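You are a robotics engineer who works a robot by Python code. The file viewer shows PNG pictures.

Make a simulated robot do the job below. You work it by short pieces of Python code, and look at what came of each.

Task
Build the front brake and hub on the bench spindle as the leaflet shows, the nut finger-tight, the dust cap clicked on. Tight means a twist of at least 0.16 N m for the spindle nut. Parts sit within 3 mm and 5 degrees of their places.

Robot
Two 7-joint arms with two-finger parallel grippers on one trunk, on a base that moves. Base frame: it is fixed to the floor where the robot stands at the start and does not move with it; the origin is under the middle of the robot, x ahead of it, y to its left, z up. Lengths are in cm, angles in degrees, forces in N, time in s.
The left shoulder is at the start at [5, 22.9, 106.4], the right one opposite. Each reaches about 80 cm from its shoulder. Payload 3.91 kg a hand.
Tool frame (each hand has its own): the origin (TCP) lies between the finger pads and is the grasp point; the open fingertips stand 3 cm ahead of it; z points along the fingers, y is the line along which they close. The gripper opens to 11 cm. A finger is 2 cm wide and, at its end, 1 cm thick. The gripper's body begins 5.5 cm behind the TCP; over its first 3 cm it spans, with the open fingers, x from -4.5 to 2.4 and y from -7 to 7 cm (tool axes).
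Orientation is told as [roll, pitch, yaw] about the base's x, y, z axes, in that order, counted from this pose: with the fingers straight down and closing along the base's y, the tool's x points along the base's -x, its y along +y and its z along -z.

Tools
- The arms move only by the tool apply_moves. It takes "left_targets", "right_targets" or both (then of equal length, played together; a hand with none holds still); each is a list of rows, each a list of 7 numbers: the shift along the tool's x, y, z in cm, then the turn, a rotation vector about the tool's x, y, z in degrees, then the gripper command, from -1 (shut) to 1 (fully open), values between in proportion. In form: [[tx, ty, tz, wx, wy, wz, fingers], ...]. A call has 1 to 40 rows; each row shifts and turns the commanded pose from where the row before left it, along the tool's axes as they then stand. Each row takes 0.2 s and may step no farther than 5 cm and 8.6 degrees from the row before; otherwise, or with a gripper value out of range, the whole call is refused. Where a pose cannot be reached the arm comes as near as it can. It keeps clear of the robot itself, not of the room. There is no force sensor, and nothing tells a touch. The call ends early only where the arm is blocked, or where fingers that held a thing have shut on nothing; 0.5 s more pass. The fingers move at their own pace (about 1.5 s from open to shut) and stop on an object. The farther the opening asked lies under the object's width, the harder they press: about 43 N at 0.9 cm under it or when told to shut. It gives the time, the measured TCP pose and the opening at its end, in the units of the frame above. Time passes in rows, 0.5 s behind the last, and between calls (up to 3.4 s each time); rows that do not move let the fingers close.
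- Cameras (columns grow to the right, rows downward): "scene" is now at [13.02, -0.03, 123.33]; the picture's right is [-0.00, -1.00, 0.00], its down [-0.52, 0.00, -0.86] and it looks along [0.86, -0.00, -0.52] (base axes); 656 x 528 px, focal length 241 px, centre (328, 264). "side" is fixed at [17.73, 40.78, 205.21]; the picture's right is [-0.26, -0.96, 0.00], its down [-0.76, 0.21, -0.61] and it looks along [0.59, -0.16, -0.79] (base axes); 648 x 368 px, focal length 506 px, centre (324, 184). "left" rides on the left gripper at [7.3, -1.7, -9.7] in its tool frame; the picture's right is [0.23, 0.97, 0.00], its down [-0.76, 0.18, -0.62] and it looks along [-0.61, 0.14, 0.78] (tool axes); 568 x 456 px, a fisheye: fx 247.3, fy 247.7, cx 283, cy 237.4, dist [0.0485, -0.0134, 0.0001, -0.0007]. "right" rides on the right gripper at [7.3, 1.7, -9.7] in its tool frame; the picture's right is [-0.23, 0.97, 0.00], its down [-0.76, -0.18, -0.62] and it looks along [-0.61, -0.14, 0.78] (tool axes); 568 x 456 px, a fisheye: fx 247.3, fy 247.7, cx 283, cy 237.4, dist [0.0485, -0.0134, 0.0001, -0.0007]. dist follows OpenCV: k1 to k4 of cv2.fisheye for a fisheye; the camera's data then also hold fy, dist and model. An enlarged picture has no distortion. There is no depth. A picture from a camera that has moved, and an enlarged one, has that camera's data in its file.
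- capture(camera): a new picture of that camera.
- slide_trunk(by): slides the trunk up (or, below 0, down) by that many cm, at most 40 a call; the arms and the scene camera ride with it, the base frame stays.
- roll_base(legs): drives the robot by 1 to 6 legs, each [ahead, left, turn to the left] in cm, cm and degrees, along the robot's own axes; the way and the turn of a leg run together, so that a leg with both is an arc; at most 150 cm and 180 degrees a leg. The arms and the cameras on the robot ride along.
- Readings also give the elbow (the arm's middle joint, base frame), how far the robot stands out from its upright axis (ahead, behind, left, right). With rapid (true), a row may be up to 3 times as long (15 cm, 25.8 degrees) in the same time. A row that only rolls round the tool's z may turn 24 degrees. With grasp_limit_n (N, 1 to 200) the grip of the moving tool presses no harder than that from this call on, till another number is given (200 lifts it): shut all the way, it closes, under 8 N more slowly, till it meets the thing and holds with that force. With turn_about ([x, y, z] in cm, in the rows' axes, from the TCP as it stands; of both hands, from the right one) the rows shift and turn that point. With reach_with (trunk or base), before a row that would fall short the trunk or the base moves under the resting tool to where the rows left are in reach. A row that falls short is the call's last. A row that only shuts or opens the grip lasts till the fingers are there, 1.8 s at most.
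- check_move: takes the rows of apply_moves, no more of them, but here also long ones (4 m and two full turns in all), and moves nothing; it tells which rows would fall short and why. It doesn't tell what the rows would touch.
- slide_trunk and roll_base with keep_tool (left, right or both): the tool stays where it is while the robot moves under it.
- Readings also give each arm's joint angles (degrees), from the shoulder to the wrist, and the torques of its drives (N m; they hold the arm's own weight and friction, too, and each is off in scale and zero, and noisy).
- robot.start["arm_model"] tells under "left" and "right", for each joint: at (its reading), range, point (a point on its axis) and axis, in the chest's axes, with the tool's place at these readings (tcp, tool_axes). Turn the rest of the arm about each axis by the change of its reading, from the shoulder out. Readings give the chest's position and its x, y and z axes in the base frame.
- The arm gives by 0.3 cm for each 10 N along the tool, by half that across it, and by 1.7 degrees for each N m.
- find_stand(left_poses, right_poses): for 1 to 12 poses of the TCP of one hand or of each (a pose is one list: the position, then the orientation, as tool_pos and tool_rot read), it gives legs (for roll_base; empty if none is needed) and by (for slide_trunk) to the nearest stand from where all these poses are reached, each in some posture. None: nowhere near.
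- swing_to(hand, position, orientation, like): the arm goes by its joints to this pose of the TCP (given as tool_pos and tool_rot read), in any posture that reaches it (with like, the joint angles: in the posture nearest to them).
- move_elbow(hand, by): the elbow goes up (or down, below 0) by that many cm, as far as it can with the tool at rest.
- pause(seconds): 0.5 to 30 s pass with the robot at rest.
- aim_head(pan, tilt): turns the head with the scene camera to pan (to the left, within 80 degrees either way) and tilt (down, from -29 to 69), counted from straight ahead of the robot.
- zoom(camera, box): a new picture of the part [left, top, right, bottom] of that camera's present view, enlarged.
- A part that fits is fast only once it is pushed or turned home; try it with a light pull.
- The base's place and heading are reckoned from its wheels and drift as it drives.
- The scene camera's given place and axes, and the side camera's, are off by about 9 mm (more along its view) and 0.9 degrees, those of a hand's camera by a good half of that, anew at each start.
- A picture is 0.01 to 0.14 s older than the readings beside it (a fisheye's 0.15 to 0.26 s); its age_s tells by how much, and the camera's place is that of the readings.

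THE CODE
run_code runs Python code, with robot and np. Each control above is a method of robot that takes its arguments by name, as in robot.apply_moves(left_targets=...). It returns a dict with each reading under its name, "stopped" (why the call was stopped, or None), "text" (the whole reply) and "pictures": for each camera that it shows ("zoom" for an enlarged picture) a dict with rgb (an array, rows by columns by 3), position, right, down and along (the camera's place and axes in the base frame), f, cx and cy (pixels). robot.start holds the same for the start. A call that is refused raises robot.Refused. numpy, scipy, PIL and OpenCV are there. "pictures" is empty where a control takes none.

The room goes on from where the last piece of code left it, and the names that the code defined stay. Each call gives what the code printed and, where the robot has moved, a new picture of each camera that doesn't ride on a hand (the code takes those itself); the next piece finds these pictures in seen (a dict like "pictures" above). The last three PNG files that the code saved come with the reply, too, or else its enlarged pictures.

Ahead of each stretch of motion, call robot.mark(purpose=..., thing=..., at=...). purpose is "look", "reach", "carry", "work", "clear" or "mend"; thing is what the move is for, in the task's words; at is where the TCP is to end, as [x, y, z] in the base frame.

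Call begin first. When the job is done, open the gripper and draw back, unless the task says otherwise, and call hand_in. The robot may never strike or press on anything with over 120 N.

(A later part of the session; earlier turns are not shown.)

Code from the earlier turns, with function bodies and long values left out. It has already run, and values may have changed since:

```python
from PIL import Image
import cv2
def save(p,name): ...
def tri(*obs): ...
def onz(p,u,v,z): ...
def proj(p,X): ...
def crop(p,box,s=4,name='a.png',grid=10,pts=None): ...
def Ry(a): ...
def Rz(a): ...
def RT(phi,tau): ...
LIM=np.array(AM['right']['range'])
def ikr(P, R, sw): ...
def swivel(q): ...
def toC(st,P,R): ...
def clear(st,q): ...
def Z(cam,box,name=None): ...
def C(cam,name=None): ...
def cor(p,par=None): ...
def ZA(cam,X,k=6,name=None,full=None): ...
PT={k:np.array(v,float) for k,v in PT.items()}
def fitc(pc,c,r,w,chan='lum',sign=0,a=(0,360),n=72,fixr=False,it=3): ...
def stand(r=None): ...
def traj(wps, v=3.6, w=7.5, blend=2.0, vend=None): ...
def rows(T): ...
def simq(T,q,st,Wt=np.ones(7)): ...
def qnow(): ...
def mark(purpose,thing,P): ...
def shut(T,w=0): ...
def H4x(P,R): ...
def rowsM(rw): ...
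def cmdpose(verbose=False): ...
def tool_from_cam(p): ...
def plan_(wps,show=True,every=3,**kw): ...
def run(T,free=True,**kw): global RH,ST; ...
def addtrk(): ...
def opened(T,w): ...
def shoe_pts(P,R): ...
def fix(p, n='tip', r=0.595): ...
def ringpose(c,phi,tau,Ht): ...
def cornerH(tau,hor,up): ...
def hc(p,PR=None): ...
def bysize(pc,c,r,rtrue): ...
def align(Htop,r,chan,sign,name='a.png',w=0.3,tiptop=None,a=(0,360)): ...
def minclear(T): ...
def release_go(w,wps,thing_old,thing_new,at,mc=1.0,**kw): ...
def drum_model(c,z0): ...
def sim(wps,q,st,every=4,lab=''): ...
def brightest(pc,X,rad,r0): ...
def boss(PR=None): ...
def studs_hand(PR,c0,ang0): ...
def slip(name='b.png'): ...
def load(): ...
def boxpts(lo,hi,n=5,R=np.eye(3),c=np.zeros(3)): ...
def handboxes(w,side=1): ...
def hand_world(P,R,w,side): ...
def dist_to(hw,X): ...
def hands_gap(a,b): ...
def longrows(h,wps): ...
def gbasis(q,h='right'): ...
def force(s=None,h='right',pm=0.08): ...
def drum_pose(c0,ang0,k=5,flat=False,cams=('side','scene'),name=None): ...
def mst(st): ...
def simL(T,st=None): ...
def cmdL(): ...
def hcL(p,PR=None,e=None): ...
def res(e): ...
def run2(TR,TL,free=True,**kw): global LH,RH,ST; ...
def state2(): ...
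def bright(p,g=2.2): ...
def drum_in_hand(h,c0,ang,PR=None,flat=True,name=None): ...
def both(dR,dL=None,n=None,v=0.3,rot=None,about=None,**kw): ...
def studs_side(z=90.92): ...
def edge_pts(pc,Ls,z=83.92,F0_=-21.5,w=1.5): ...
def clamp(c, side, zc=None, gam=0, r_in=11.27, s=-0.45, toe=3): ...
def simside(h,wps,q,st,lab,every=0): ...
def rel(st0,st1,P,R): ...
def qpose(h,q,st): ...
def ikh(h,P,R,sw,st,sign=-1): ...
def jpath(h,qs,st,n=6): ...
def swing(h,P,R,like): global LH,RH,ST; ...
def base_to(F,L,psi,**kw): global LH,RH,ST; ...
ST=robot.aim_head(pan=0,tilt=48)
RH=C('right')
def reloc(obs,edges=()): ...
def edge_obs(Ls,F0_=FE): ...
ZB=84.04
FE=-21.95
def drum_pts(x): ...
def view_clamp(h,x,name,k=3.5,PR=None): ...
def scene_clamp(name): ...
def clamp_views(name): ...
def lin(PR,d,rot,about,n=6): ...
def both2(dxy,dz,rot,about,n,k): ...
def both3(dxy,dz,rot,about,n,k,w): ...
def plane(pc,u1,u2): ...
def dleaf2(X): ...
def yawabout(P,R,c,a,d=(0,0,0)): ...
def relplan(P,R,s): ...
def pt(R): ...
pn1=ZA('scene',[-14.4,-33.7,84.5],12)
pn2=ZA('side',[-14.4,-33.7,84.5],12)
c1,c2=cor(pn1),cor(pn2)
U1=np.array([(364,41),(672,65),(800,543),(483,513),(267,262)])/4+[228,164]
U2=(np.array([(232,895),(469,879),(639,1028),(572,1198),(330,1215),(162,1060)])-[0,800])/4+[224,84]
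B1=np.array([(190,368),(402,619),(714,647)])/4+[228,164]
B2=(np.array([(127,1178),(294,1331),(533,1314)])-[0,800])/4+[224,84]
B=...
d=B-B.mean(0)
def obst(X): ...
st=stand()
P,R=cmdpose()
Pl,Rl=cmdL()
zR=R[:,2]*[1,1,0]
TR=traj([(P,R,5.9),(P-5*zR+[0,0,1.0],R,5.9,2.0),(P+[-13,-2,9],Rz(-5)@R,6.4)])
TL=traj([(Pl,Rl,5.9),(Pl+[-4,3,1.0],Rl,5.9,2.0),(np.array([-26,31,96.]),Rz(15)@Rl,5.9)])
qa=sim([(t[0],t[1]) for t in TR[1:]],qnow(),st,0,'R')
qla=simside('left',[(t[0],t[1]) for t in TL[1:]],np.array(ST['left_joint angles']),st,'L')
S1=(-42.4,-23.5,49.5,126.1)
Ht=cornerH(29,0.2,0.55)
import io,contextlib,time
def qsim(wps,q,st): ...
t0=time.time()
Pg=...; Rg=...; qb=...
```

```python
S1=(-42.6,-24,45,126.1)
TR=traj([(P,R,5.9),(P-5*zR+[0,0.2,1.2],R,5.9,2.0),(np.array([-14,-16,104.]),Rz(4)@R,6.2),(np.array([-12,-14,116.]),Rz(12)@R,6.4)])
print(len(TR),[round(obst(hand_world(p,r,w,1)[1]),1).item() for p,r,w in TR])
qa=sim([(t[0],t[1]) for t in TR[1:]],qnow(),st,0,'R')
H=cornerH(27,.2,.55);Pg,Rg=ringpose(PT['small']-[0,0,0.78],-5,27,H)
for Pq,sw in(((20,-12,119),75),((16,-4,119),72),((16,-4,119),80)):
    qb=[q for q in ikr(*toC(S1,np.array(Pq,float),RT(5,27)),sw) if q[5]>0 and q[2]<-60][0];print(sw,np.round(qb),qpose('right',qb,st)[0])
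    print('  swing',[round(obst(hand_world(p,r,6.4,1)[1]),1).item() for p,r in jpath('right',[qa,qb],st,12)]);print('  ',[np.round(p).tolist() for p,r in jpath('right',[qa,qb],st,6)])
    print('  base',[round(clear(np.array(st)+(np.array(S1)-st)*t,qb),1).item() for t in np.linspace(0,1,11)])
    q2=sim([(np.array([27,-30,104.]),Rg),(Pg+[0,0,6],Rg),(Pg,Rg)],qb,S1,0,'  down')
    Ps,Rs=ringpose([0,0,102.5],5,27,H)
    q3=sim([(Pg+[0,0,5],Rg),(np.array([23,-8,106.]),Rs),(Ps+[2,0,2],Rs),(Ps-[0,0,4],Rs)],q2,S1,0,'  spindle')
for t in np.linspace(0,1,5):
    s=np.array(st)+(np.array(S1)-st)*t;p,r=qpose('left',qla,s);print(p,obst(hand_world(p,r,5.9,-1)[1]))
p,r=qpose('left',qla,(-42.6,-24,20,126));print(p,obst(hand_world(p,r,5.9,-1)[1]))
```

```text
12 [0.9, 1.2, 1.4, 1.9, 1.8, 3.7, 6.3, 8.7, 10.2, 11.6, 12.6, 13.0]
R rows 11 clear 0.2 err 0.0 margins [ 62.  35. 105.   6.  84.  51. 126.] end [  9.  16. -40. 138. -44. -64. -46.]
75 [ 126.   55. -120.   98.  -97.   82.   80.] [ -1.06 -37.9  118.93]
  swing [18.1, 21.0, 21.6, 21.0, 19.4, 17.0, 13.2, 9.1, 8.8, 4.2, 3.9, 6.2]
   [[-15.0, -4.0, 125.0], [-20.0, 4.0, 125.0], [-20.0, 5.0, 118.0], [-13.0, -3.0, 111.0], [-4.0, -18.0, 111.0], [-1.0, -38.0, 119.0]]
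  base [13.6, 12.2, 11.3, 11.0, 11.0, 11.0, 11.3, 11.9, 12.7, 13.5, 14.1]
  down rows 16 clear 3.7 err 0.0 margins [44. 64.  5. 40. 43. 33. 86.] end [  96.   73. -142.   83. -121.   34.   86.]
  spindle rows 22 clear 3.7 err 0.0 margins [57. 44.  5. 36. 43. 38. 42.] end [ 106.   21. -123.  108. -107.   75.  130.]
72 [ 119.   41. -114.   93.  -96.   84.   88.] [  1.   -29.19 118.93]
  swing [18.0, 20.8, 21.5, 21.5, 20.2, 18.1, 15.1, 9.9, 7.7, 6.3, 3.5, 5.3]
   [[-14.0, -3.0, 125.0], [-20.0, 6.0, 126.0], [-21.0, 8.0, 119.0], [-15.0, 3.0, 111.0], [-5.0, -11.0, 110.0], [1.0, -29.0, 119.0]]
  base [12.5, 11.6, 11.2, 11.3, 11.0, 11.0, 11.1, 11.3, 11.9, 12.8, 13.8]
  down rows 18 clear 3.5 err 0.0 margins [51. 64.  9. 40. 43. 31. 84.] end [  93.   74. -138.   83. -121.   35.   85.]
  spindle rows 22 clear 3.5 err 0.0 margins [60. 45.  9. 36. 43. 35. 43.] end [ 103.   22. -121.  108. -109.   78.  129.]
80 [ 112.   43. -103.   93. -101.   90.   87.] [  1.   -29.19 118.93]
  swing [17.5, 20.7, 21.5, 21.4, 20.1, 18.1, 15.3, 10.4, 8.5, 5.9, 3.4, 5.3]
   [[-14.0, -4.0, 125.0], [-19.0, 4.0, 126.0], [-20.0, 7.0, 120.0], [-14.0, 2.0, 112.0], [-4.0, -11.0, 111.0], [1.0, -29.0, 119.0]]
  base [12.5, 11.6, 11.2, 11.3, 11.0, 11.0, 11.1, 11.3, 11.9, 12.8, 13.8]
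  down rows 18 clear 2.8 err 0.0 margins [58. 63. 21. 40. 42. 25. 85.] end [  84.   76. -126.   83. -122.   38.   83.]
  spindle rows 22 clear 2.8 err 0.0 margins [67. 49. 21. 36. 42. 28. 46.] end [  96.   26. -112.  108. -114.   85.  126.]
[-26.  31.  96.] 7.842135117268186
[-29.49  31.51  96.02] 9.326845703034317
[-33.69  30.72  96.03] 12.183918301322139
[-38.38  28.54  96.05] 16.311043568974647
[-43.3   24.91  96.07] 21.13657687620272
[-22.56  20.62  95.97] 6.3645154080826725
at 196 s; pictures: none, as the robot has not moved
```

```python
res=[]
cands=[]
for Pm in((-17,-17,106),(-20,-24,108),(-18,-30,114),(-14,-36,120),(-12,-28,120)):
    for yaw,roll,pit in((0,0,0),(10,-45,0),(0,-60,10),(20,-60,0)):
        Rm=Rz(yaw)@Ry(pit)@R@Rz(roll)
        T=traj([(P,R,5.9),(P-5*zR+[0,0.2,1.2],R,5.9,2.0),(np.array(Pm,float),Rm,6.4)]);S=simq(T,qnow(),st)
        if max(s[1] for s in S)>0.1 or max(s[0][3] for s in S)>138: continue
        cands.append((Pm,yaw,roll,pit,T,S[-1][0]))
for Pq in((16,-4,121),(20,-12,121),(14,-14,121),(10,-6,120)):
    for sw in(75,82):
        qq=[q for q in ikr(*toC(S1,np.array(Pq,float),RT(0,27)),sw) if q[5]>0 and q[2]<-60]
        if not qq: continue
        qb=qq[0]
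        for Pm,yaw,roll,pit,T,qa in cands:
            J=[T[-1][:2]]+jpath('right',[qa,qb],st,12);pp=np.array([t[0] for t in T]+[j[0] for j in J]);ln=np.linalg.norm(np.diff(pp,axis=0),axis=1).sum()
            cl=min(obst(hand_world(p,r,6.4,1)[1]) for p,r in J)
            res.append((round(ln+np.linalg.norm(np.array(Pq)-[27,-30,104])),round(cl,1),Pq,sw,Pm,yaw,roll,pit,len(T),np.round(qa).tolist(),np.round(qb).tolist()))
for r in sorted([r for r in res if r[1]>5])[:12]: print(r)
```

```text
(108, np.float64(8.3), (14, -14, 121), 82, (-17, -17, 106), 20, -60, 0, 14, [-4.0, 40.0, -48.0, 136.0, -62.0, -53.0, -71.0], [124.0, 59.0, -109.0, 110.0, -98.0, 95.0, 92.0])
(110, np.float64(7.9), (14, -14, 121), 75, (-17, -17, 106), 20, -60, 0, 14, [-4.0, 40.0, -48.0, 136.0, -62.0, -53.0, -71.0], [133.0, 56.0, -121.0, 110.0, -94.0, 89.0, 93.0])
(112, np.float64(6.9), (10, -6, 120), 82, (-17, -17, 106), 20, -60, 0, 14, [-4.0, 40.0, -48.0, 136.0, -62.0, -53.0, -71.0], [112.0, 44.0, -99.0, 104.0, -99.0, 99.0, 101.0])
(115, np.float64(7.0), (10, -6, 120), 75, (-17, -17, 106), 20, -60, 0, 14, [-4.0, 40.0, -48.0, 136.0, -62.0, -53.0, -71.0], [120.0, 43.0, -108.0, 104.0, -95.0, 94.0, 102.0])
(116, np.float64(7.7), (14, -14, 121), 82, (-17, -17, 106), 10, -45, 0, 12, [-7.0, 30.0, -47.0, 134.0, -68.0, -59.0, -63.0], [124.0, 59.0, -109.0, 110.0, -98.0, 95.0, 92.0])
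(119, np.float64(7.3), (14, -14, 121), 75, (-17, -17, 106), 10, -45, 0, 12, [-7.0, 30.0, -47.0, 134.0, -68.0, -59.0, -63.0], [133.0, 56.0, -121.0, 110.0, -94.0, 89.0, 93.0])
(120, np.float64(7.1), (10, -6, 120), 82, (-17, -17, 106), 10, -45, 0, 12, [-7.0, 30.0, -47.0, 134.0, -68.0, -59.0, -63.0], [112.0, 44.0, -99.0, 104.0, -99.0, 99.0, 101.0])
(123, np.float64(6.9), (10, -6, 120), 75, (-17, -17, 106), 10, -45, 0, 12, [-7.0, 30.0, -47.0, 134.0, -68.0, -59.0, -63.0], [120.0, 43.0, -108.0, 104.0, -95.0, 94.0, 102.0])
(125, np.float64(7.2), (14, -14, 121), 82, (-17, -17, 106), 0, 0, 0, 10, [-10.0, 17.0, -44.0, 131.0, -76.0, -62.0, -22.0], [124.0, 59.0, -109.0, 110.0, -98.0, 95.0, 92.0])
(125, np.float64(8.7), (14, -14, 121), 82, (-17, -17, 106), 0, -60, 10, 14, [-3.0, 21.0, -49.0, 135.0, -61.0, -76.0, -92.0], [124.0, 59.0, -109.0, 110.0, -98.0, 95.0, 92.0])
(128, np.float64(8.7), (14, -14, 121), 75, (-17, -17, 106), 0, -60, 10, 14, [-3.0, 21.0, -49.0, 135.0, -61.0, -76.0, -92.0], [133.0, 56.0, -121.0, 110.0, -94.0, 89.0, 93.0])
(129, np.float64(6.7), (10, -6, 120), 82, (-17, -17, 106), 0, 0, 0, 10, [-10.0, 17.0, -44.0, 131.0, -76.0, -62.0, -22.0], [112.0, 44.0, -99.0, 104.0, -99.0, 99.0, 101.0])
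at 196 s; pictures: none, as the robot has not moved
```

```python
res=[];cands=[]
for Pm in((-15,-17,106),(-17,-19,110),(-14,-22,114)):
    for yaw,roll,pit in((20,0,0),(35,0,0),(20,30,0),(35,30,0),(35,50,10),(20,50,15),(45,20,15)):
        Rm=Rz(yaw)@Ry(pit)@R@Rz(roll)
        T=traj([(P,R,5.9),(P-5*zR+[0,0.2,1.2],R,5.9,2.0),(np.array([-13,-15,100.]),R,6.0),(np.array(Pm,float),Rm,6.4)]);S=simq(T,qnow(),st)
        if max(s[1] for s in S)>0.1 or max(s[0][3] for s in S)>139: continue
        cands.append((Pm,yaw,roll,pit,T,S[-1][0]))
for Pq in((16,-12,120),(14,-14,121),(13,-8,120)):
    for sw in(80,):
        qq=[q for q in ikr(*toC(S1,np.array(Pq,float),RT(0,27)),sw) if q[5]>0 and q[2]<-60]
        if not qq: continue
        qb=qq[0];print(Pq,np.round(qb));q2=sim([(np.array([26,-24,108.]),Rg),(Pg+[0,0,6],Rg),(Pg,Rg)],qb,S1,0,'  down');print('  base',min([round(clear(np.array(st)+(np.array(S1)-st)*t,qb),1).item() for t in np.linspace(0,1,11)]))
        for Pm,yaw,roll,pit,T,qa in cands:
            J=[T[-1][:2]]+jpath('right',[qa,qb],st,12);pp=np.array([t[0] for t in T]+[j[0] for j in J]);ln=np.linalg.norm(np.diff(pp,axis=0),axis=1).sum()
            cl=min(obst(hand_world(p,r,6.4,1)[1]) for p,r in J)
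            res.append((round(ln+np.linalg.norm(np.array(Pq)-[27,-30,104])),round(cl,1).item(),Pq,sw,Pm,yaw,roll,pit,len(T),np.round(qa).tolist(),[round(obst(hand_world(p,r,w,1)[1]),1).item() for p,r,w in T[:9]]))
for r in sorted([r for r in res if r[1]>5])[:10]: print(r)
```

```text
(16, -12, 120) [ 121.   55. -110.  105.  -99.   92.   91.]
  down rows 16 clear 3.2 err 0.0 margins [49. 64. 14. 39. 42. 23. 81.] end [  89.   75. -133.   83. -122.   37.   84.]
  base 12.0
(14, -14, 121) [ 127.   58. -113.  110.  -96.   94.   93.]
  down rows 16 clear 3.3 err 0.0 margins [43. 65. 11. 34. 43. 21. 79.] end [  91.   75. -136.   83. -121.   36.   85.]
  base 13.0
(13, -8, 120) [ 116.   48. -105.  103.  -99.   95.   97.]
  down rows 17 clear 2.9 err 0.0 margins [54. 64. 19. 38. 42. 20. 75.] end [  85.   76. -128.   83. -122.   38.   83.]
  base 12.1
(98, 7.5, (16, -12, 120), 80, (-15, -17, 106), 45, 20, 15, 15, [4.0, 57.0, -37.0, 138.0, -8.0, -31.0, -17.0], [0.9, 1.2, 1.3, 1.8, 1.8, 3.1, 4.7, 5.5, 6.0])
(99, 10.3, (14, -14, 121), 80, (-15, -17, 106), 45, 20, 15, 15, [4.0, 57.0, -37.0, 138.0, -8.0, -31.0, -17.0], [0.9, 1.2, 1.3, 1.8, 1.8, 3.1, 4.7, 5.5, 6.0])
(100, 6.4, (16, -12, 120), 80, (-15, -17, 106), 35, 0, 0, 13, [-5.0, 47.0, -37.0, 134.0, -53.0, -31.0, -7.0], [0.9, 1.2, 1.3, 1.8, 1.8, 3.1, 4.8, 5.8, 6.6])
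(100, 9.2, (14, -14, 121), 80, (-15, -17, 106), 35, 0, 0, 13, [-5.0, 47.0, -37.0, 134.0, -53.0, -31.0, -7.0], [0.9, 1.2, 1.3, 1.8, 1.8, 3.1, 4.8, 5.8, 6.6])
(101, 7.7, (13, -8, 120), 80, (-15, -17, 106), 45, 20, 15, 15, [4.0, 57.0, -37.0, 138.0, -8.0, -31.0, -17.0], [0.9, 1.2, 1.3, 1.8, 1.8, 3.1, 4.7, 5.5, 6.0])
(102, 6.6, (13, -8, 120), 80, (-15, -17, 106), 35, 0, 0, 13, [-5.0, 47.0, -37.0, 134.0, -53.0, -31.0, -7.0], [0.9, 1.2, 1.3, 1.8, 1.8, 3.1, 4.8, 5.8, 6.6])
(104, 6.5, (16, -12, 120), 80, (-15, -17, 106), 35, 30, 0, 14, [-10.0, 41.0, -31.0, 134.0, -48.0, -26.0, 14.0], [0.9, 1.2, 1.4, 1.9, 1.9, 3.7, 5.0, 5.5, 6.1])
(105, 9.3, (14, -14, 121), 80, (-15, -17, 106), 35, 30, 0, 14, [-10.0, 41.0, -31.0, 134.0, -48.0, -26.0, 14.0], [0.9, 1.2, 1.4, 1.9, 1.9, 3.7, 5.0, 5.5, 6.1])
(106, 6.8, (13, -8, 120), 80, (-15, -17, 106), 35, 30, 0, 14, [-10.0, 41.0, -31.0, 134.0, -48.0, -26.0, 14.0], [0.9, 1.2, 1.4, 1.9, 1.9, 3.7, 5.0, 5.5, 6.1])
(110, 7.2, (16, -12, 120), 80, (-15, -17, 106), 35, 50, 10, 16, [-8.0, 40.0, -28.0, 138.0, -18.0, -35.0, 7.0], [0.9, 1.2, 1.4, 1.8, 1.8, 3.4, 4.8, 5.3, 5.7])
at 196 s; pictures: none, as the robot has not moved
```

```python
P,R=cmdpose();Pl,Rl=cmdL()
TR=traj([(P,R,5.9),(P-5*zR+[0,0.2,1.2],R,5.9,2.0),(np.array([-13,-15,100.]),R,6.0),(np.array([-15,-17,106.]),Rz(35)@R,6.4)])
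TL=traj([(Pl,Rl,5.9),(Pl+[-4,3,1.0],Rl,5.9,2.0),(np.array([-27,33,97.]),Rz(15)@Rl,5.9)])
n=max(len(TR),len(TL));txt=robot.check_move(right_targets=rows(TR+[TR[-1]]*(n-len(TR))),left_targets=rows(TL+[TL[-1]]*(n-len(TL))))['text'];print(txt)
assert txt.startswith('every row')
mark('clear','brake drum',TR[-1][0]);run2(TR,TL)
st=stand();qa=qnow();qb=[q for q in ikr(*toC(S1,np.array((14,-14,121.)),RT(0,27)),80) if q[5]>0 and q[2]<-60][0]
print([round(obst(hand_world(p,r,6.4,1)[1]),1).item() for p,r in jpath('right',[qa,qb],st,12)],[round(clear(st,qa+(qb-qa)*t),1).item() for t in np.linspace(0,1,9)])
```

```text
every row is in reach
t 199.1 stop None | P [-15.06 -16.94 106.26] phi 136.6 tau -161.6 roll -88.4 grip 6.47 
   q [ -4.3  47.5 -37.7 134.1 -50.4 -31.7  -8.6] sw 127 clear 14.7 chest z 126.2 tq [4.89, 2.06, 3.94, 3.06, -0.91, 0.21, 0.03]
   R meas-cmd [-0.09 -0.02  0.04] F [ 4.5  5.1 -1.9] | L meas-cmd [-0.26 -0.17  0.27] F [-6.6 -3.   4.4] grip 5.87 
   qL [-39.2, 37.6, -11.1, 124.6, -80.0, -58.2, 16.3] [0.08, 4.4, 2.43, 5.25, -1.03, -0.43, -0.05]
[10.4, 11.8, 12.7, 12.9, 12.3, 10.9, 9.9, 10.7, 10.7, 10.2, 9.5, 11.3] [14.7, 13.3, 12.3, 11.8, 10.9, 9.9, 10.5, 14.7, 18.4]
at 199 s; pictures: scene, side
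```

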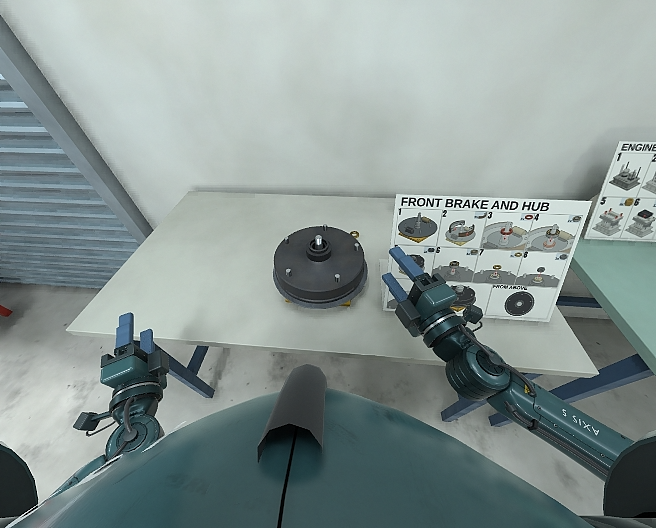

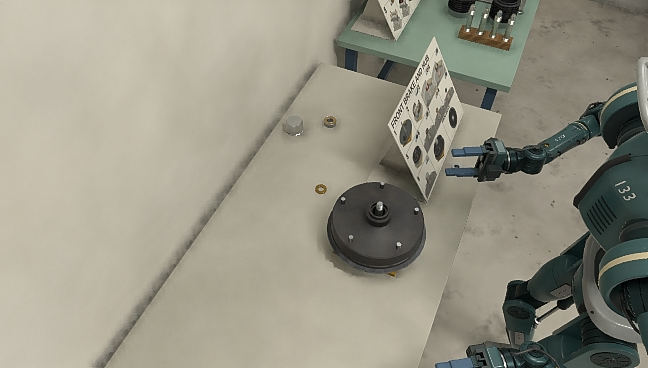

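```python
l1=Z('scene',[430,245,530,290]);l2=Z('scene',[500,245,580,295]);l3=Z('scene',[385,275,490,320]);l4=Z('scene',[480,280,560,325])
Image.fromarray(np.vstack([np.hstack([cv2.resize(np.asarray(p['rgb']).astype(np.uint8),(800,430),interpolation=cv2.INTER_CUBIC) for p in ps]) for ps in((l1,l2),(l3,l4))])).save('a.png')
d1=ZA('scene',[0,0,93],5);d2=ZA('scene',[0,0,99],14);d3=ZA('side',[0,0,99],14);d4=ZA('side',(PT['small']+[39.2,-29.3,86])/2,7)
for p in(d2,d3):
    pc=fix(p);print(fitc(pc,[0,0,98.59],2.2,0.15,'lum',1,a=(-70,70))[:3],fitc(pc,[0,0,98.59],2.6,0.15,'lum',-1)[:3])
Image.fromarray(np.vstack([np.hstack([crop(bright(p,1.7 if p is not d4 else 1.2),[0,0,648,p['rgb'].shape[0]],1.2,None,0) for p in ps]) for ps in((d1,d2),(d3,d4))])).save('b.png')
```

```text
fix scene [0.03 0.03 0.  ] 0.596 0.005
(array([-0.03,  0.1 , 98.59]), np.float64(2.210183095785298), 0.006349531839949574) (array([-0.12,  0.09, 98.59]), np.float64(2.5928745702051397), 0.00865991970222546)
  fix side [ 0.01 -0.01  0.  ] 0.595 0.005
(array([ 0.02,  0.15, 98.59]), np.float64(2.2030282988272982), 0.004563522421938693) (array([-0.06,  0.17, 98.59]), np.float64(2.5500490967578733), 0.016065318301451637)
at 199 s; pictures: a.png, b.png
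```

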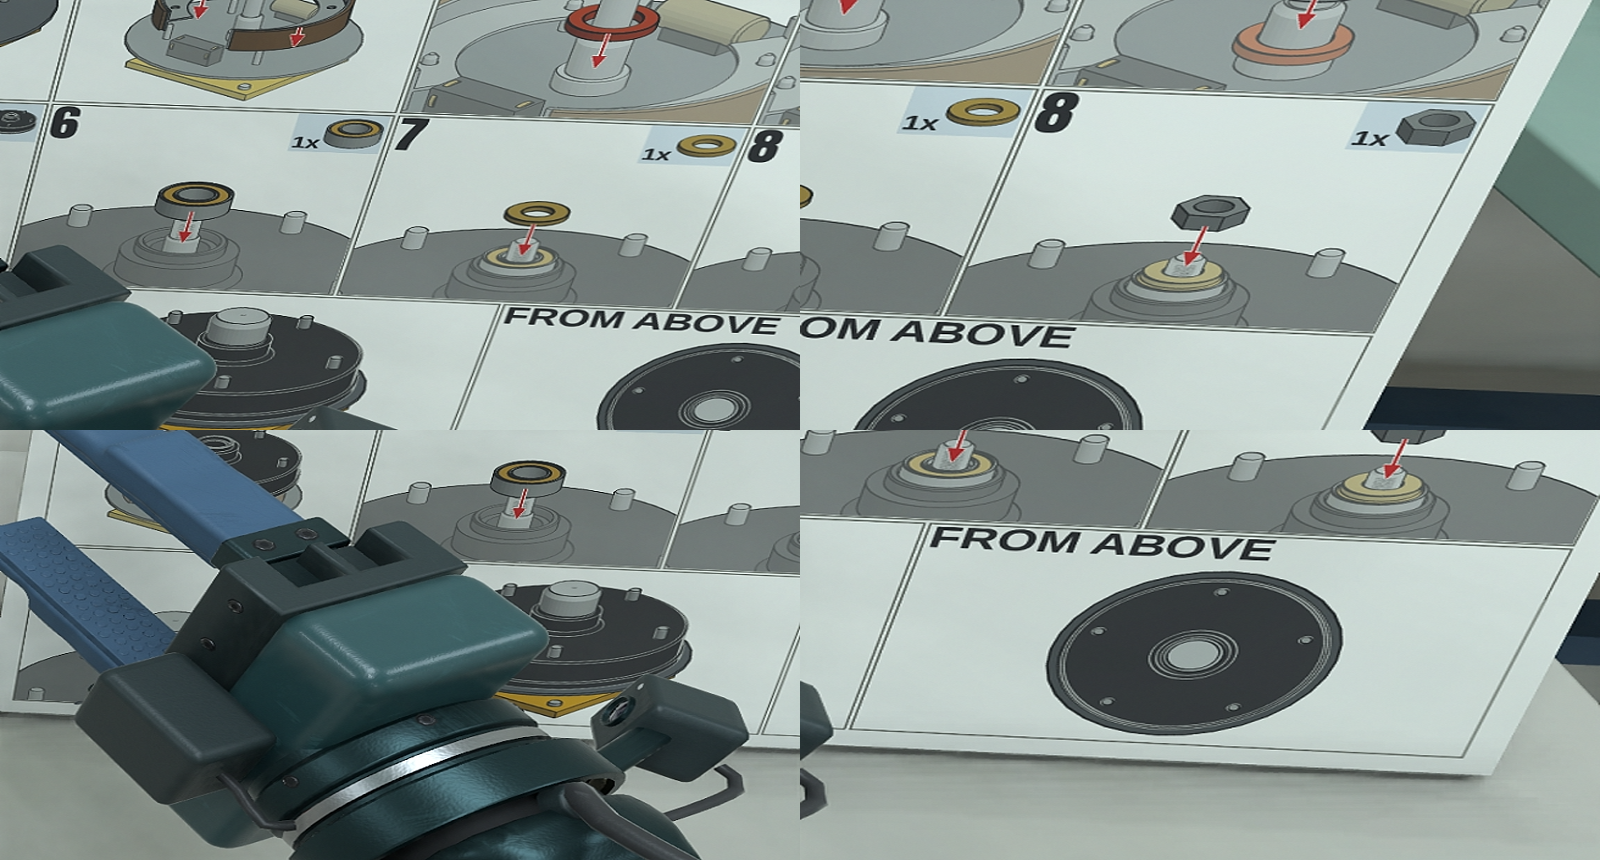

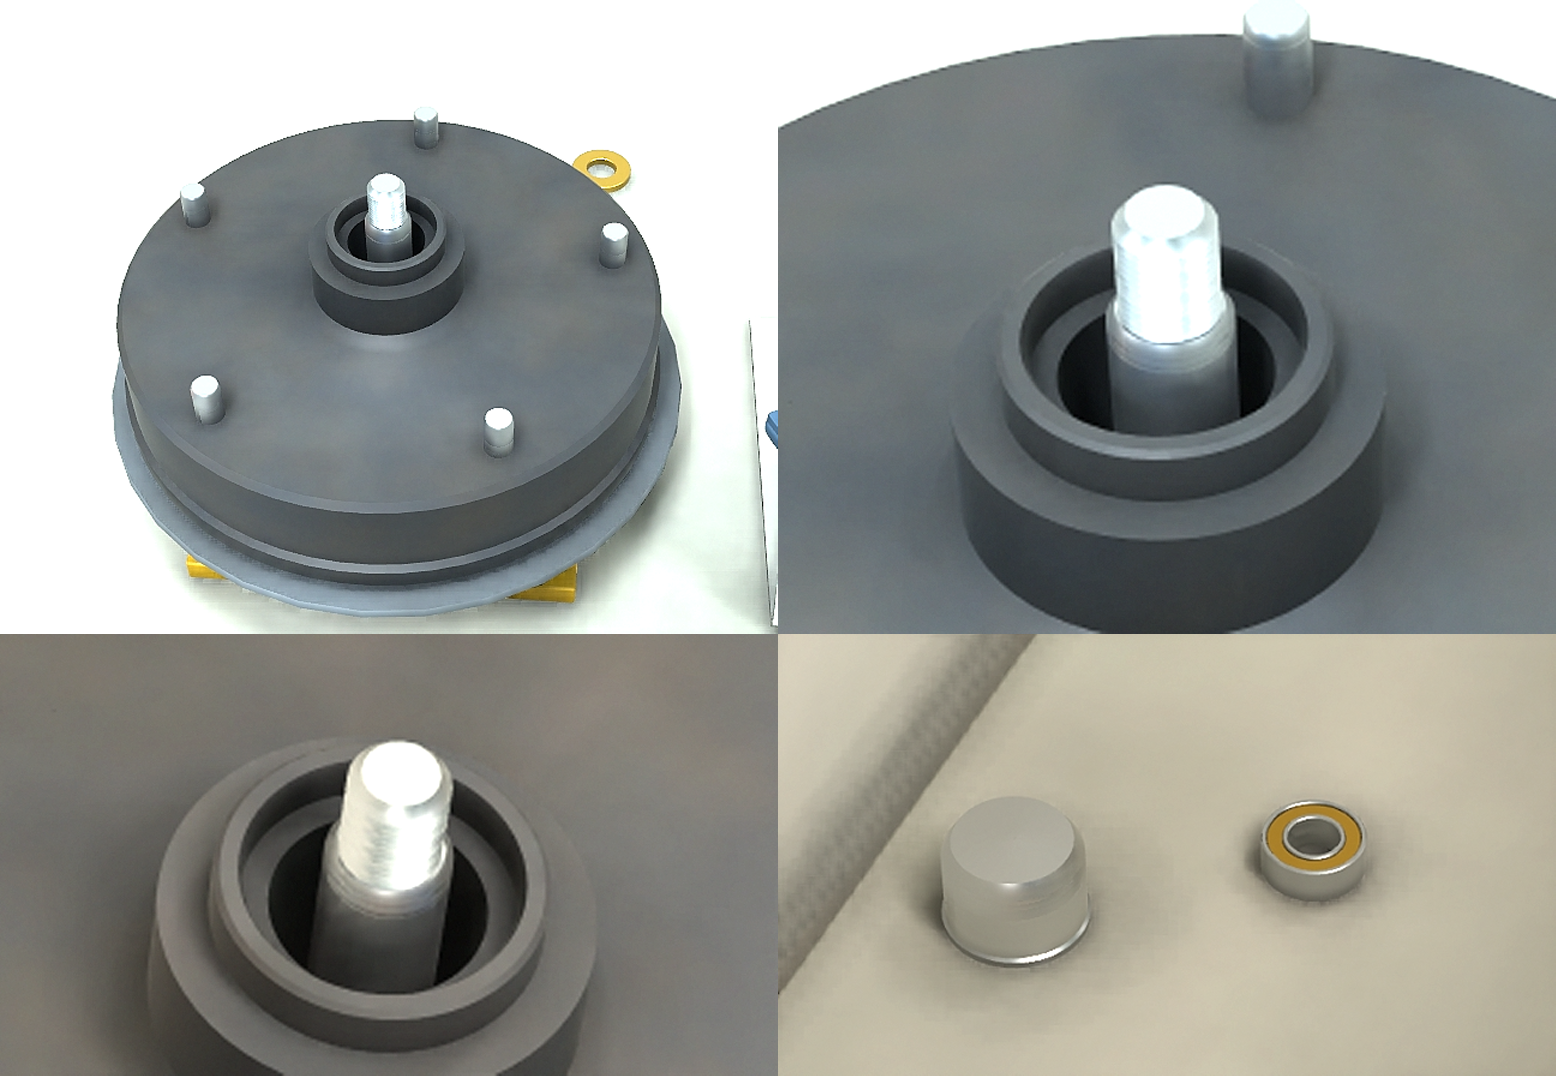

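```python
PT['drum']=np.array([0,0.12,98.59])
H=cornerH(27,.2,.1);Pg,Rg=ringpose(PT['small']-[0,0,0.78],-5,27,H)
mark('reach','small bearing',Pg)
swing('right',*qpose('right',qb,st),qb)
print(np.round(qb))
```

```text
t 204.5 stop None | P [ -7.06 -35.51 120.99] phi -40.0 tau 26.8 roll 0.1 grip 6.47 
   q [ 128.6   57.4 -115.3  110.3  -95.4   92.5   92.7] sw 79 clear 18.4 chest z 126.2 tq [9.65, -3.72, 6.55, -1.75, -0.77, 0.15, 0.03]
   R meas-cmd [ 0.  0. -0.] F [-0.7 -0.4 -0. ] | L meas-cmd [-0.26 -0.17  0.27] F [-8.2 -2.8  4.5] grip 5.87 
   qL [-39.2, 37.6, -11.0, 124.6, -80.0, -58.2, 16.2] [-0.62, 4.49, 2.59, 5.26, -0.92, -0.44, -0.11]
[ 127.   58. -113.  110.  -96.   94.   93.]
at 205 s; pictures: scene, side
```

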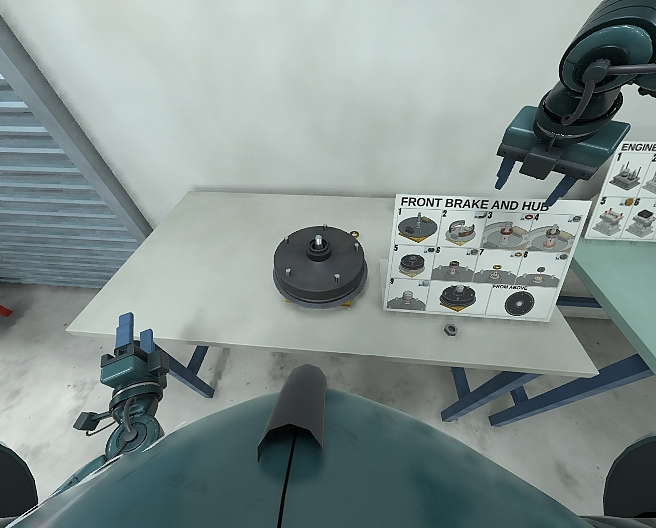

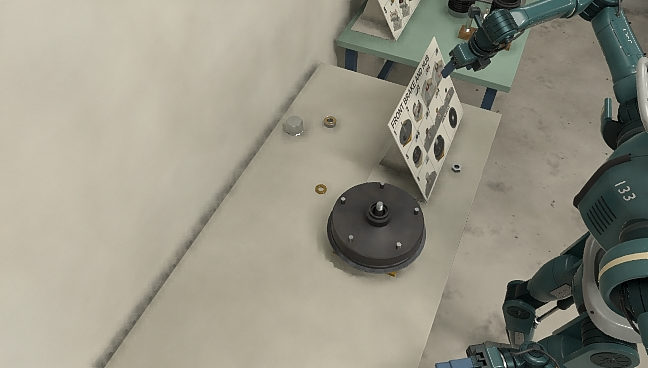

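```python
base_to(-42.8,-24,45.5)
ST=robot.aim_head(pan=-32,tilt=48)
f=C('scene');pz=ZA('scene',PT['tip'],8,full=f);pc=cor(pz)
t0=brightest(pc,PT['tip'],2.5,0.55);t=fitc(pc,t0,0.595,0.3,'lum',-1,it=4);print(t[:3])
print(edge_pts(cor(f),(40,25,10,-5,-35,-45,-55),F0_=-22,w=3))
crop(pz,[0,0,656,528],1,'a.png',0,[t[3][::3]]);
```

```text
None [78.28, -40.84, 93.9]
t 207.1 stop None | P [ 13.77 -15.06 121.15] phi -0.9 tau 26.8 roll 0.1 grip 6.47 
   q [ 128.6   57.4 -115.3  110.3  -95.3   92.5   92.7] sw 79 clear 13.3 chest z 126.1 tq [10.12, -3.33, 6.29, -1.76, -0.88, 0.0, 0.05]
   R meas-cmd [-0.  0.  0.] F [ 0.2 -0.8  0.1] | L meas-cmd [ 0. -0.  0.] F [-3.4 -5.7  4.3] grip 5.87 
   qL [-39.3, 37.6, -11.0, 124.6, -80.0, -58.2, 16.2] [0.04, 4.4, 2.75, 5.13, -0.91, -0.46, -0.12]
(np.float64(-42.81325776357649), np.float64(-24.26108564297585), np.float64(44.049651899539256), np.float64(126.11))
(array([ -1.29,  -1.6 , 101.09]), np.float64(0.6248213099676089), 0.023555953779808125)
[(40, -21.0, 8.7), (25, -21.7, 22.1), (10, -21.45, 5.3), (-5, -21.75, 10.9), (-35, -19.1, 0.4), (-45, -19.9, 0.6), (-55, -19.9, 0.4)]
at 208 s; pictures: scene, side, a.png
```

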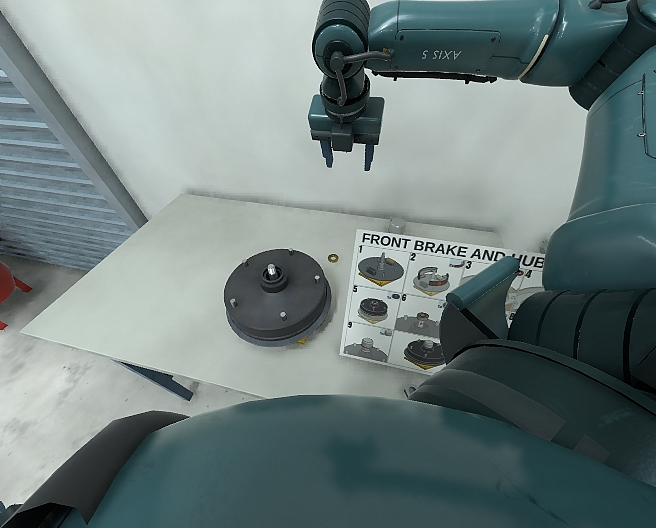

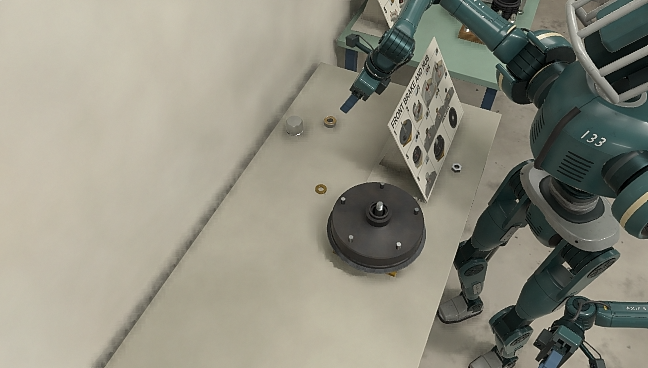

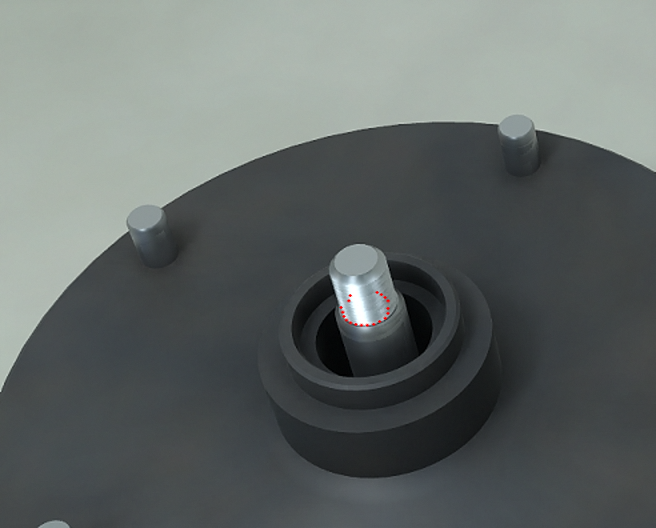

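```python
t=fitc(pc,onz(pc,356,261,101.09),0.595,0.15,'lum',-1,it=3,fixr=True);print(t[:3])
pw=ZA('scene',PT['wash'],10,full=f);pcw=cor(pw)
g=np.asarray(pw['rgb']).astype(float);m=(g[...,0]-g[...,2])>40;vv,uu=np.nonzero(m);w0=onz(pcw,uu.mean()+.5,vv.mean()+.5,PT['wash'][2]);print(w0)
reloc([(pz,proj(pc,t[0])[0],PT['tip']),(pw,(uu.mean()+.5,vv.mean()+.5),PT['wash'])],edge_obs([(25,-21.7),(-5,-21.75)]))
print(stand(),cmdpose()[0])
ps=ZA('side',PT['tip'],12);fix(ps)
# hand camera from here
for n,X,r in(('wash',PT['wash'],1.75),('small',PT['small'],1.85)):
    ph=ZA('right',X,8,full=RH);print(n,fitc(hc(ph),X,r,0.7,'gold',-1,it=4)[:3])
save(RH,'a.png')
```

```text
(array([  0.31,  -0.71, 101.09]), 0.595, 0.004749713925413568)
[ 20.56 -12.07  84.11]
reloc [ 0.96 -0.7  -1.75] res [ 0.22  0.48 -0.17 -0.48 -0.61  0.26]
(np.float64(-42.1326631197489), np.float64(-24.408346805787545), np.float64(45.810181509858445), np.float64(126.11)) [ 14.09 -13.47 121.15]
  fix side [-0.01 -0.01  0.  ] 0.596 0.005
wash (array([21.51, -8.92, 84.11]), np.float64(1.7491414066173074), 0.001695169410361519)
small (array([ 30.2 , -36.39,  85.43]), np.float64(1.8985841596333979), 0.07615274585639598)
at 208 s; pictures: a.png
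```

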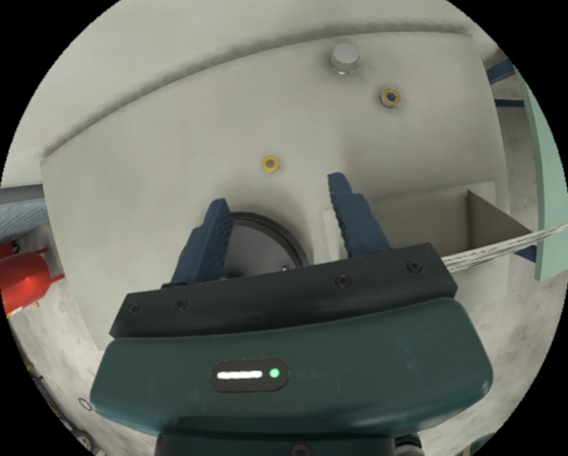

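```python
pcw=cor(pw);fw=fitc(pcw,onz(pcw,uu.mean()+.5,vv.mean()+.5,84.3),1.75,0.8,'gold',-1,a=(-70,100),it=4,fixr=True);print(fw[:3])
E=edge_obs([(25,-21.95),(-5,-21.95),(45,-21.95)])
ims=[crop(pw,[0,0,656,528],0.8,None,0,[fw[3][::2],[(uu.mean(),vv.mean())]])]+[crop(p,[0,0,656,528],0.8,None,0,[[uv]]) for p,uv in E]
Image.fromarray(np.vstack([np.hstack(ims[:2]),np.hstack(ims[2:])])).save('a.png')
psw=cor(ZA('side',PT['wash'],10));print(fitc(psw,PT['wash'],1.75,0.4,'gold',-1)[:3])
drum_pose([0,0.12,98.59],68.1,flat=True,cams=('scene',));drum_pose([0,0.12,98.59],68.1,flat=True,cams=('side',))
```

```text
(array([21.4 , -8.98, 84.3 ]), 1.75, 0.0067144761982365075)
(array([20.96, -9.79, 84.11]), np.float64(1.8561468680896567), 0.03575620338972629)
drum [ 0.22  0.59 98.59 -0.01  0.01 68.97] [('scene', 0), ('scene', 1), ('scene', 2), ('scene', 3), ('scene', 4)] max res 0.04
drum [ 0.02  0.12 98.59  0.    0.   68.17] [('side', 0), ('side', 1), ('side', 2), ('side', 4)] max res 0.02
at 208 s; pictures: a.png
```

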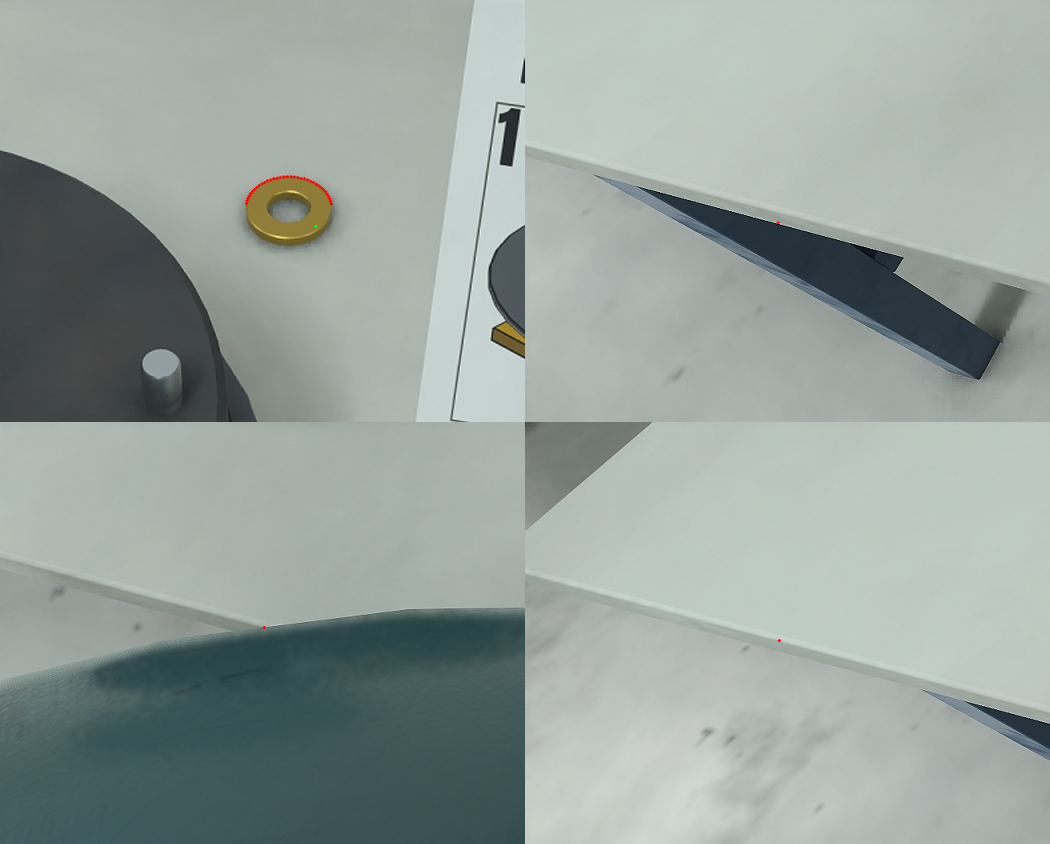

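```python
uvt=proj(pc,t[0])[0];uvw=proj(pcw,fw[0])[0]
reloc([(pz,uvt,PT['tip']),(pw,uvw,np.array([20.96,-9.77,84.28]))]);print(stand())
ph=ZA('right',PT['wash'],8,full=RH);print(fitc(hc(ph),PT['wash'],1.75,0.7,'gold',-1,it=4)[:3])
H=cornerH(27,.2,.1);Pg,Rg=ringpose(PT['small']-[0,0,0.78],-5,27,H)
T=plan_([(np.array([25,-24,108.]),Rg,6.4),(Pg+[0,0,9],Rg,6.4),(Pg+[0,0,3],Rg,6.4,2.0)])
c_,e_=minclear(T);txt=robot.check_move(right_targets=rows(T))['text'];print(txt);assert c_>1.5 and txt.startswith('every row')
mark('reach','small bearing',Pg);run(T)
ph=ZA('right',PT['small'],4,full=RH);pc_=hc(ph)
fs=[fitc(pc_,PT['small'],1.85,0.4,'gold',-1,it=4)];fs.append(fitc(pc_,fs[0][0],1.3,0.2,'gold',1));fs.append(fitc(pc_,fs[0][0],2.1,0.1,'lum',0))
print([x[:3] for x in fs]);crop(ph,[0,0,568,568],1.5,'a.png',0,[x[3][::2] for x in fs]);
```

```text
reloc [-0.17  0.51  0.96] res [-0.04  0.02  0.04 -0.02]
(np.float64(-42.8038903176716), np.float64(-24.160563076081303), np.float64(44.8532766559798), np.float64(126.11))
(array([21.08, -9.74, 84.11]), np.float64(1.7488636342268111), 0.0016084623332688341)
0 [ 13.59 -14.16 121.15] [ 129.   57. -115.  110.  -95.   93.   93.] sw 78 clear 13.4 err 0.0
3 [ 17.44 -17.48 116.72] [ 125.   64. -119.  110. -102.   88.   89.] sw 80 clear 10.5 err 0.0
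6 [ 23.31 -22.56 109.94] [ 120.   72. -124.  104. -110.   78.   83.] sw 79 clear 10.8 err 0.0
9 [ 26.69 -29.3  103.14] [ 114.   80. -129.  100. -116.   67.   77.] sw 77 clear 9.3 err 0.0
12 [ 28.79 -35.86  96.45] [ 108.   84. -133.   92. -118.   53.   72.] sw 70 clear 5.9 err 0.0
15 [ 28.94 -36.34  91.16] [ 100.   79. -137.   87. -119.   42.   79.] sw 60 clear 4.3 err 0.0
16 [ 28.94 -36.34  90.69] [  99.   78. -137.   86. -119.   41.   80.] sw 59 clear 4.2 err 0.0
rows 16 min clear 4.2 max err 0.0
every row is in reach
["right joints allow a turn about the tool's z of: [90.0, -250.0]"]
t 212.6 stop None | P [ 28.94 -36.45  90.67] phi -5.3 tau 26.7 roll 0.1 grip 6.47 
   q [  86.2   80.1 -121.    85.8 -120.2   44.1   76.7] sw 63 clear 3.6 chest z 126.1 tq [8.13, 0.34, 6.27, -0.91, -0.52, -0.02, 0.03]
   meas-cmd [ 0.04 -0.06  0.02]
[(array([ 29.57, -36.52,  85.43]), np.float64(1.8570512527713812), 0.0031858019276733707), (array([ 29.57, -36.52,  85.43]), np.float64(1.2821988827714677), 0.002661989759014771), (array([ 29.58, -36.53,  85.43]), np.float64(2.0938800125042176), 0.0053237719156626895)]
at 213 s; pictures: scene, side, a.png
```

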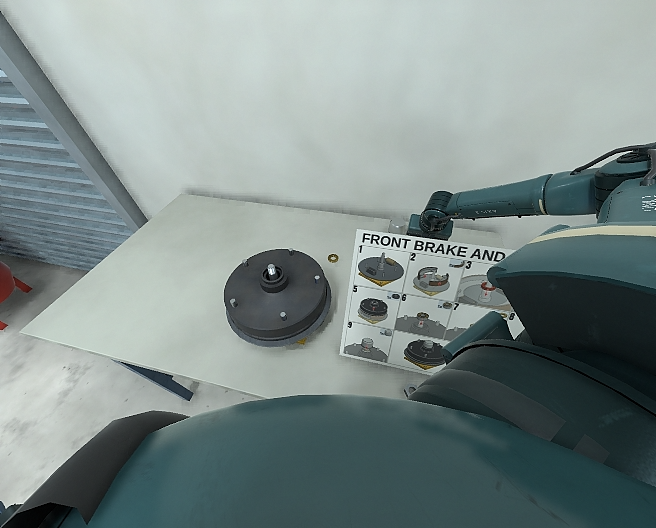

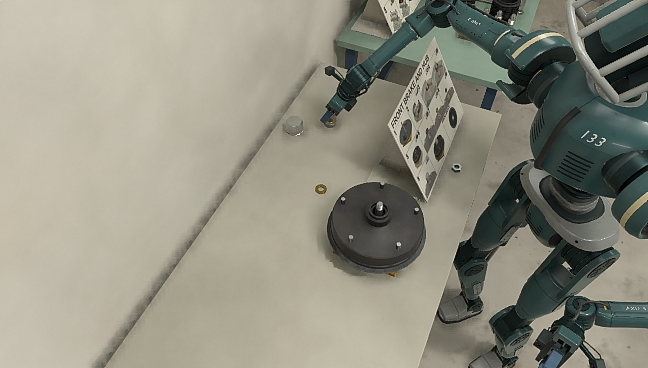

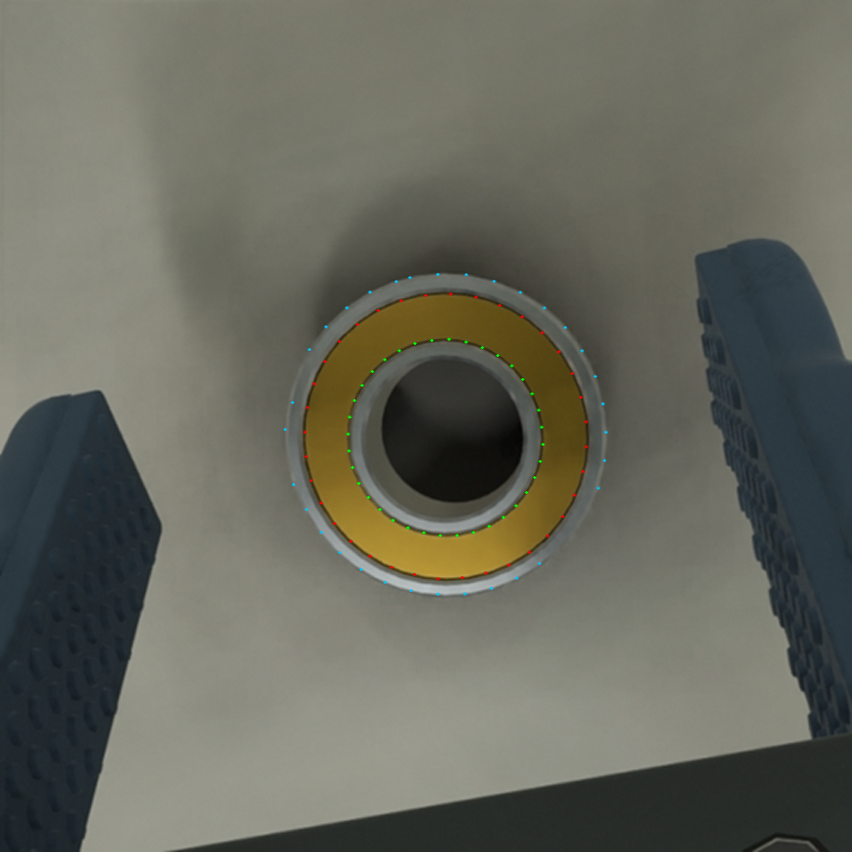

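```python
capA=hc(ZA('right',[39.2,-29.3,86],3.5,full=RH))
c=fs[0][0]-[0,0,0.78];Pg,Rg=ringpose(c,-5,27,H)
T=shut(plan_([(Pg,Rg,5.6,1.2)],show=False));run(T,free=False,grasp_limit_n=35)
P,R=cmdpose();ph=ZA('right',c,4,full=RH);pc_=hc(ph);f1=fitc(pc_,fs[0][0],1.857,0.3,'gold',-1,it=4);HB=R.T@(f1[0]-P);print(f1[:3],HB,H)
Image.fromarray(np.hstack([crop(ph,[0,0,568,568],1,None,0,[f1[3][::2]]),crop(ZA('side',c,10),[40,-100,608,468],1,None,0),crop(capA,[0,0,568,568],1,None,20)])).save('a.png')
```

```text
["right joints allow a turn about the tool's z of: [90.0, -260.0]"]
t 214.8 stop None | P [ 28.89 -36.46  87.77] phi -4.8 tau 26.9 roll 0.0 grip 3.99 
   q [  81.6   76.8 -121.9   82.2 -121.3   39.2   79.8] sw 58 clear 2.7 chest z 126.1 tq [7.88, 0.65, 5.57, -1.12, -0.5, -0.15, 0.05]
   meas-cmd [-0.   -0.    0.07]
(array([ 29.56, -36.53,  85.43]), np.float64(1.8450588735354547), 0.005729588133651098) [-0.39  0.01  2.33] [-0.74  0.    3.03]
at 215 s; pictures: scene, side, a.png
```

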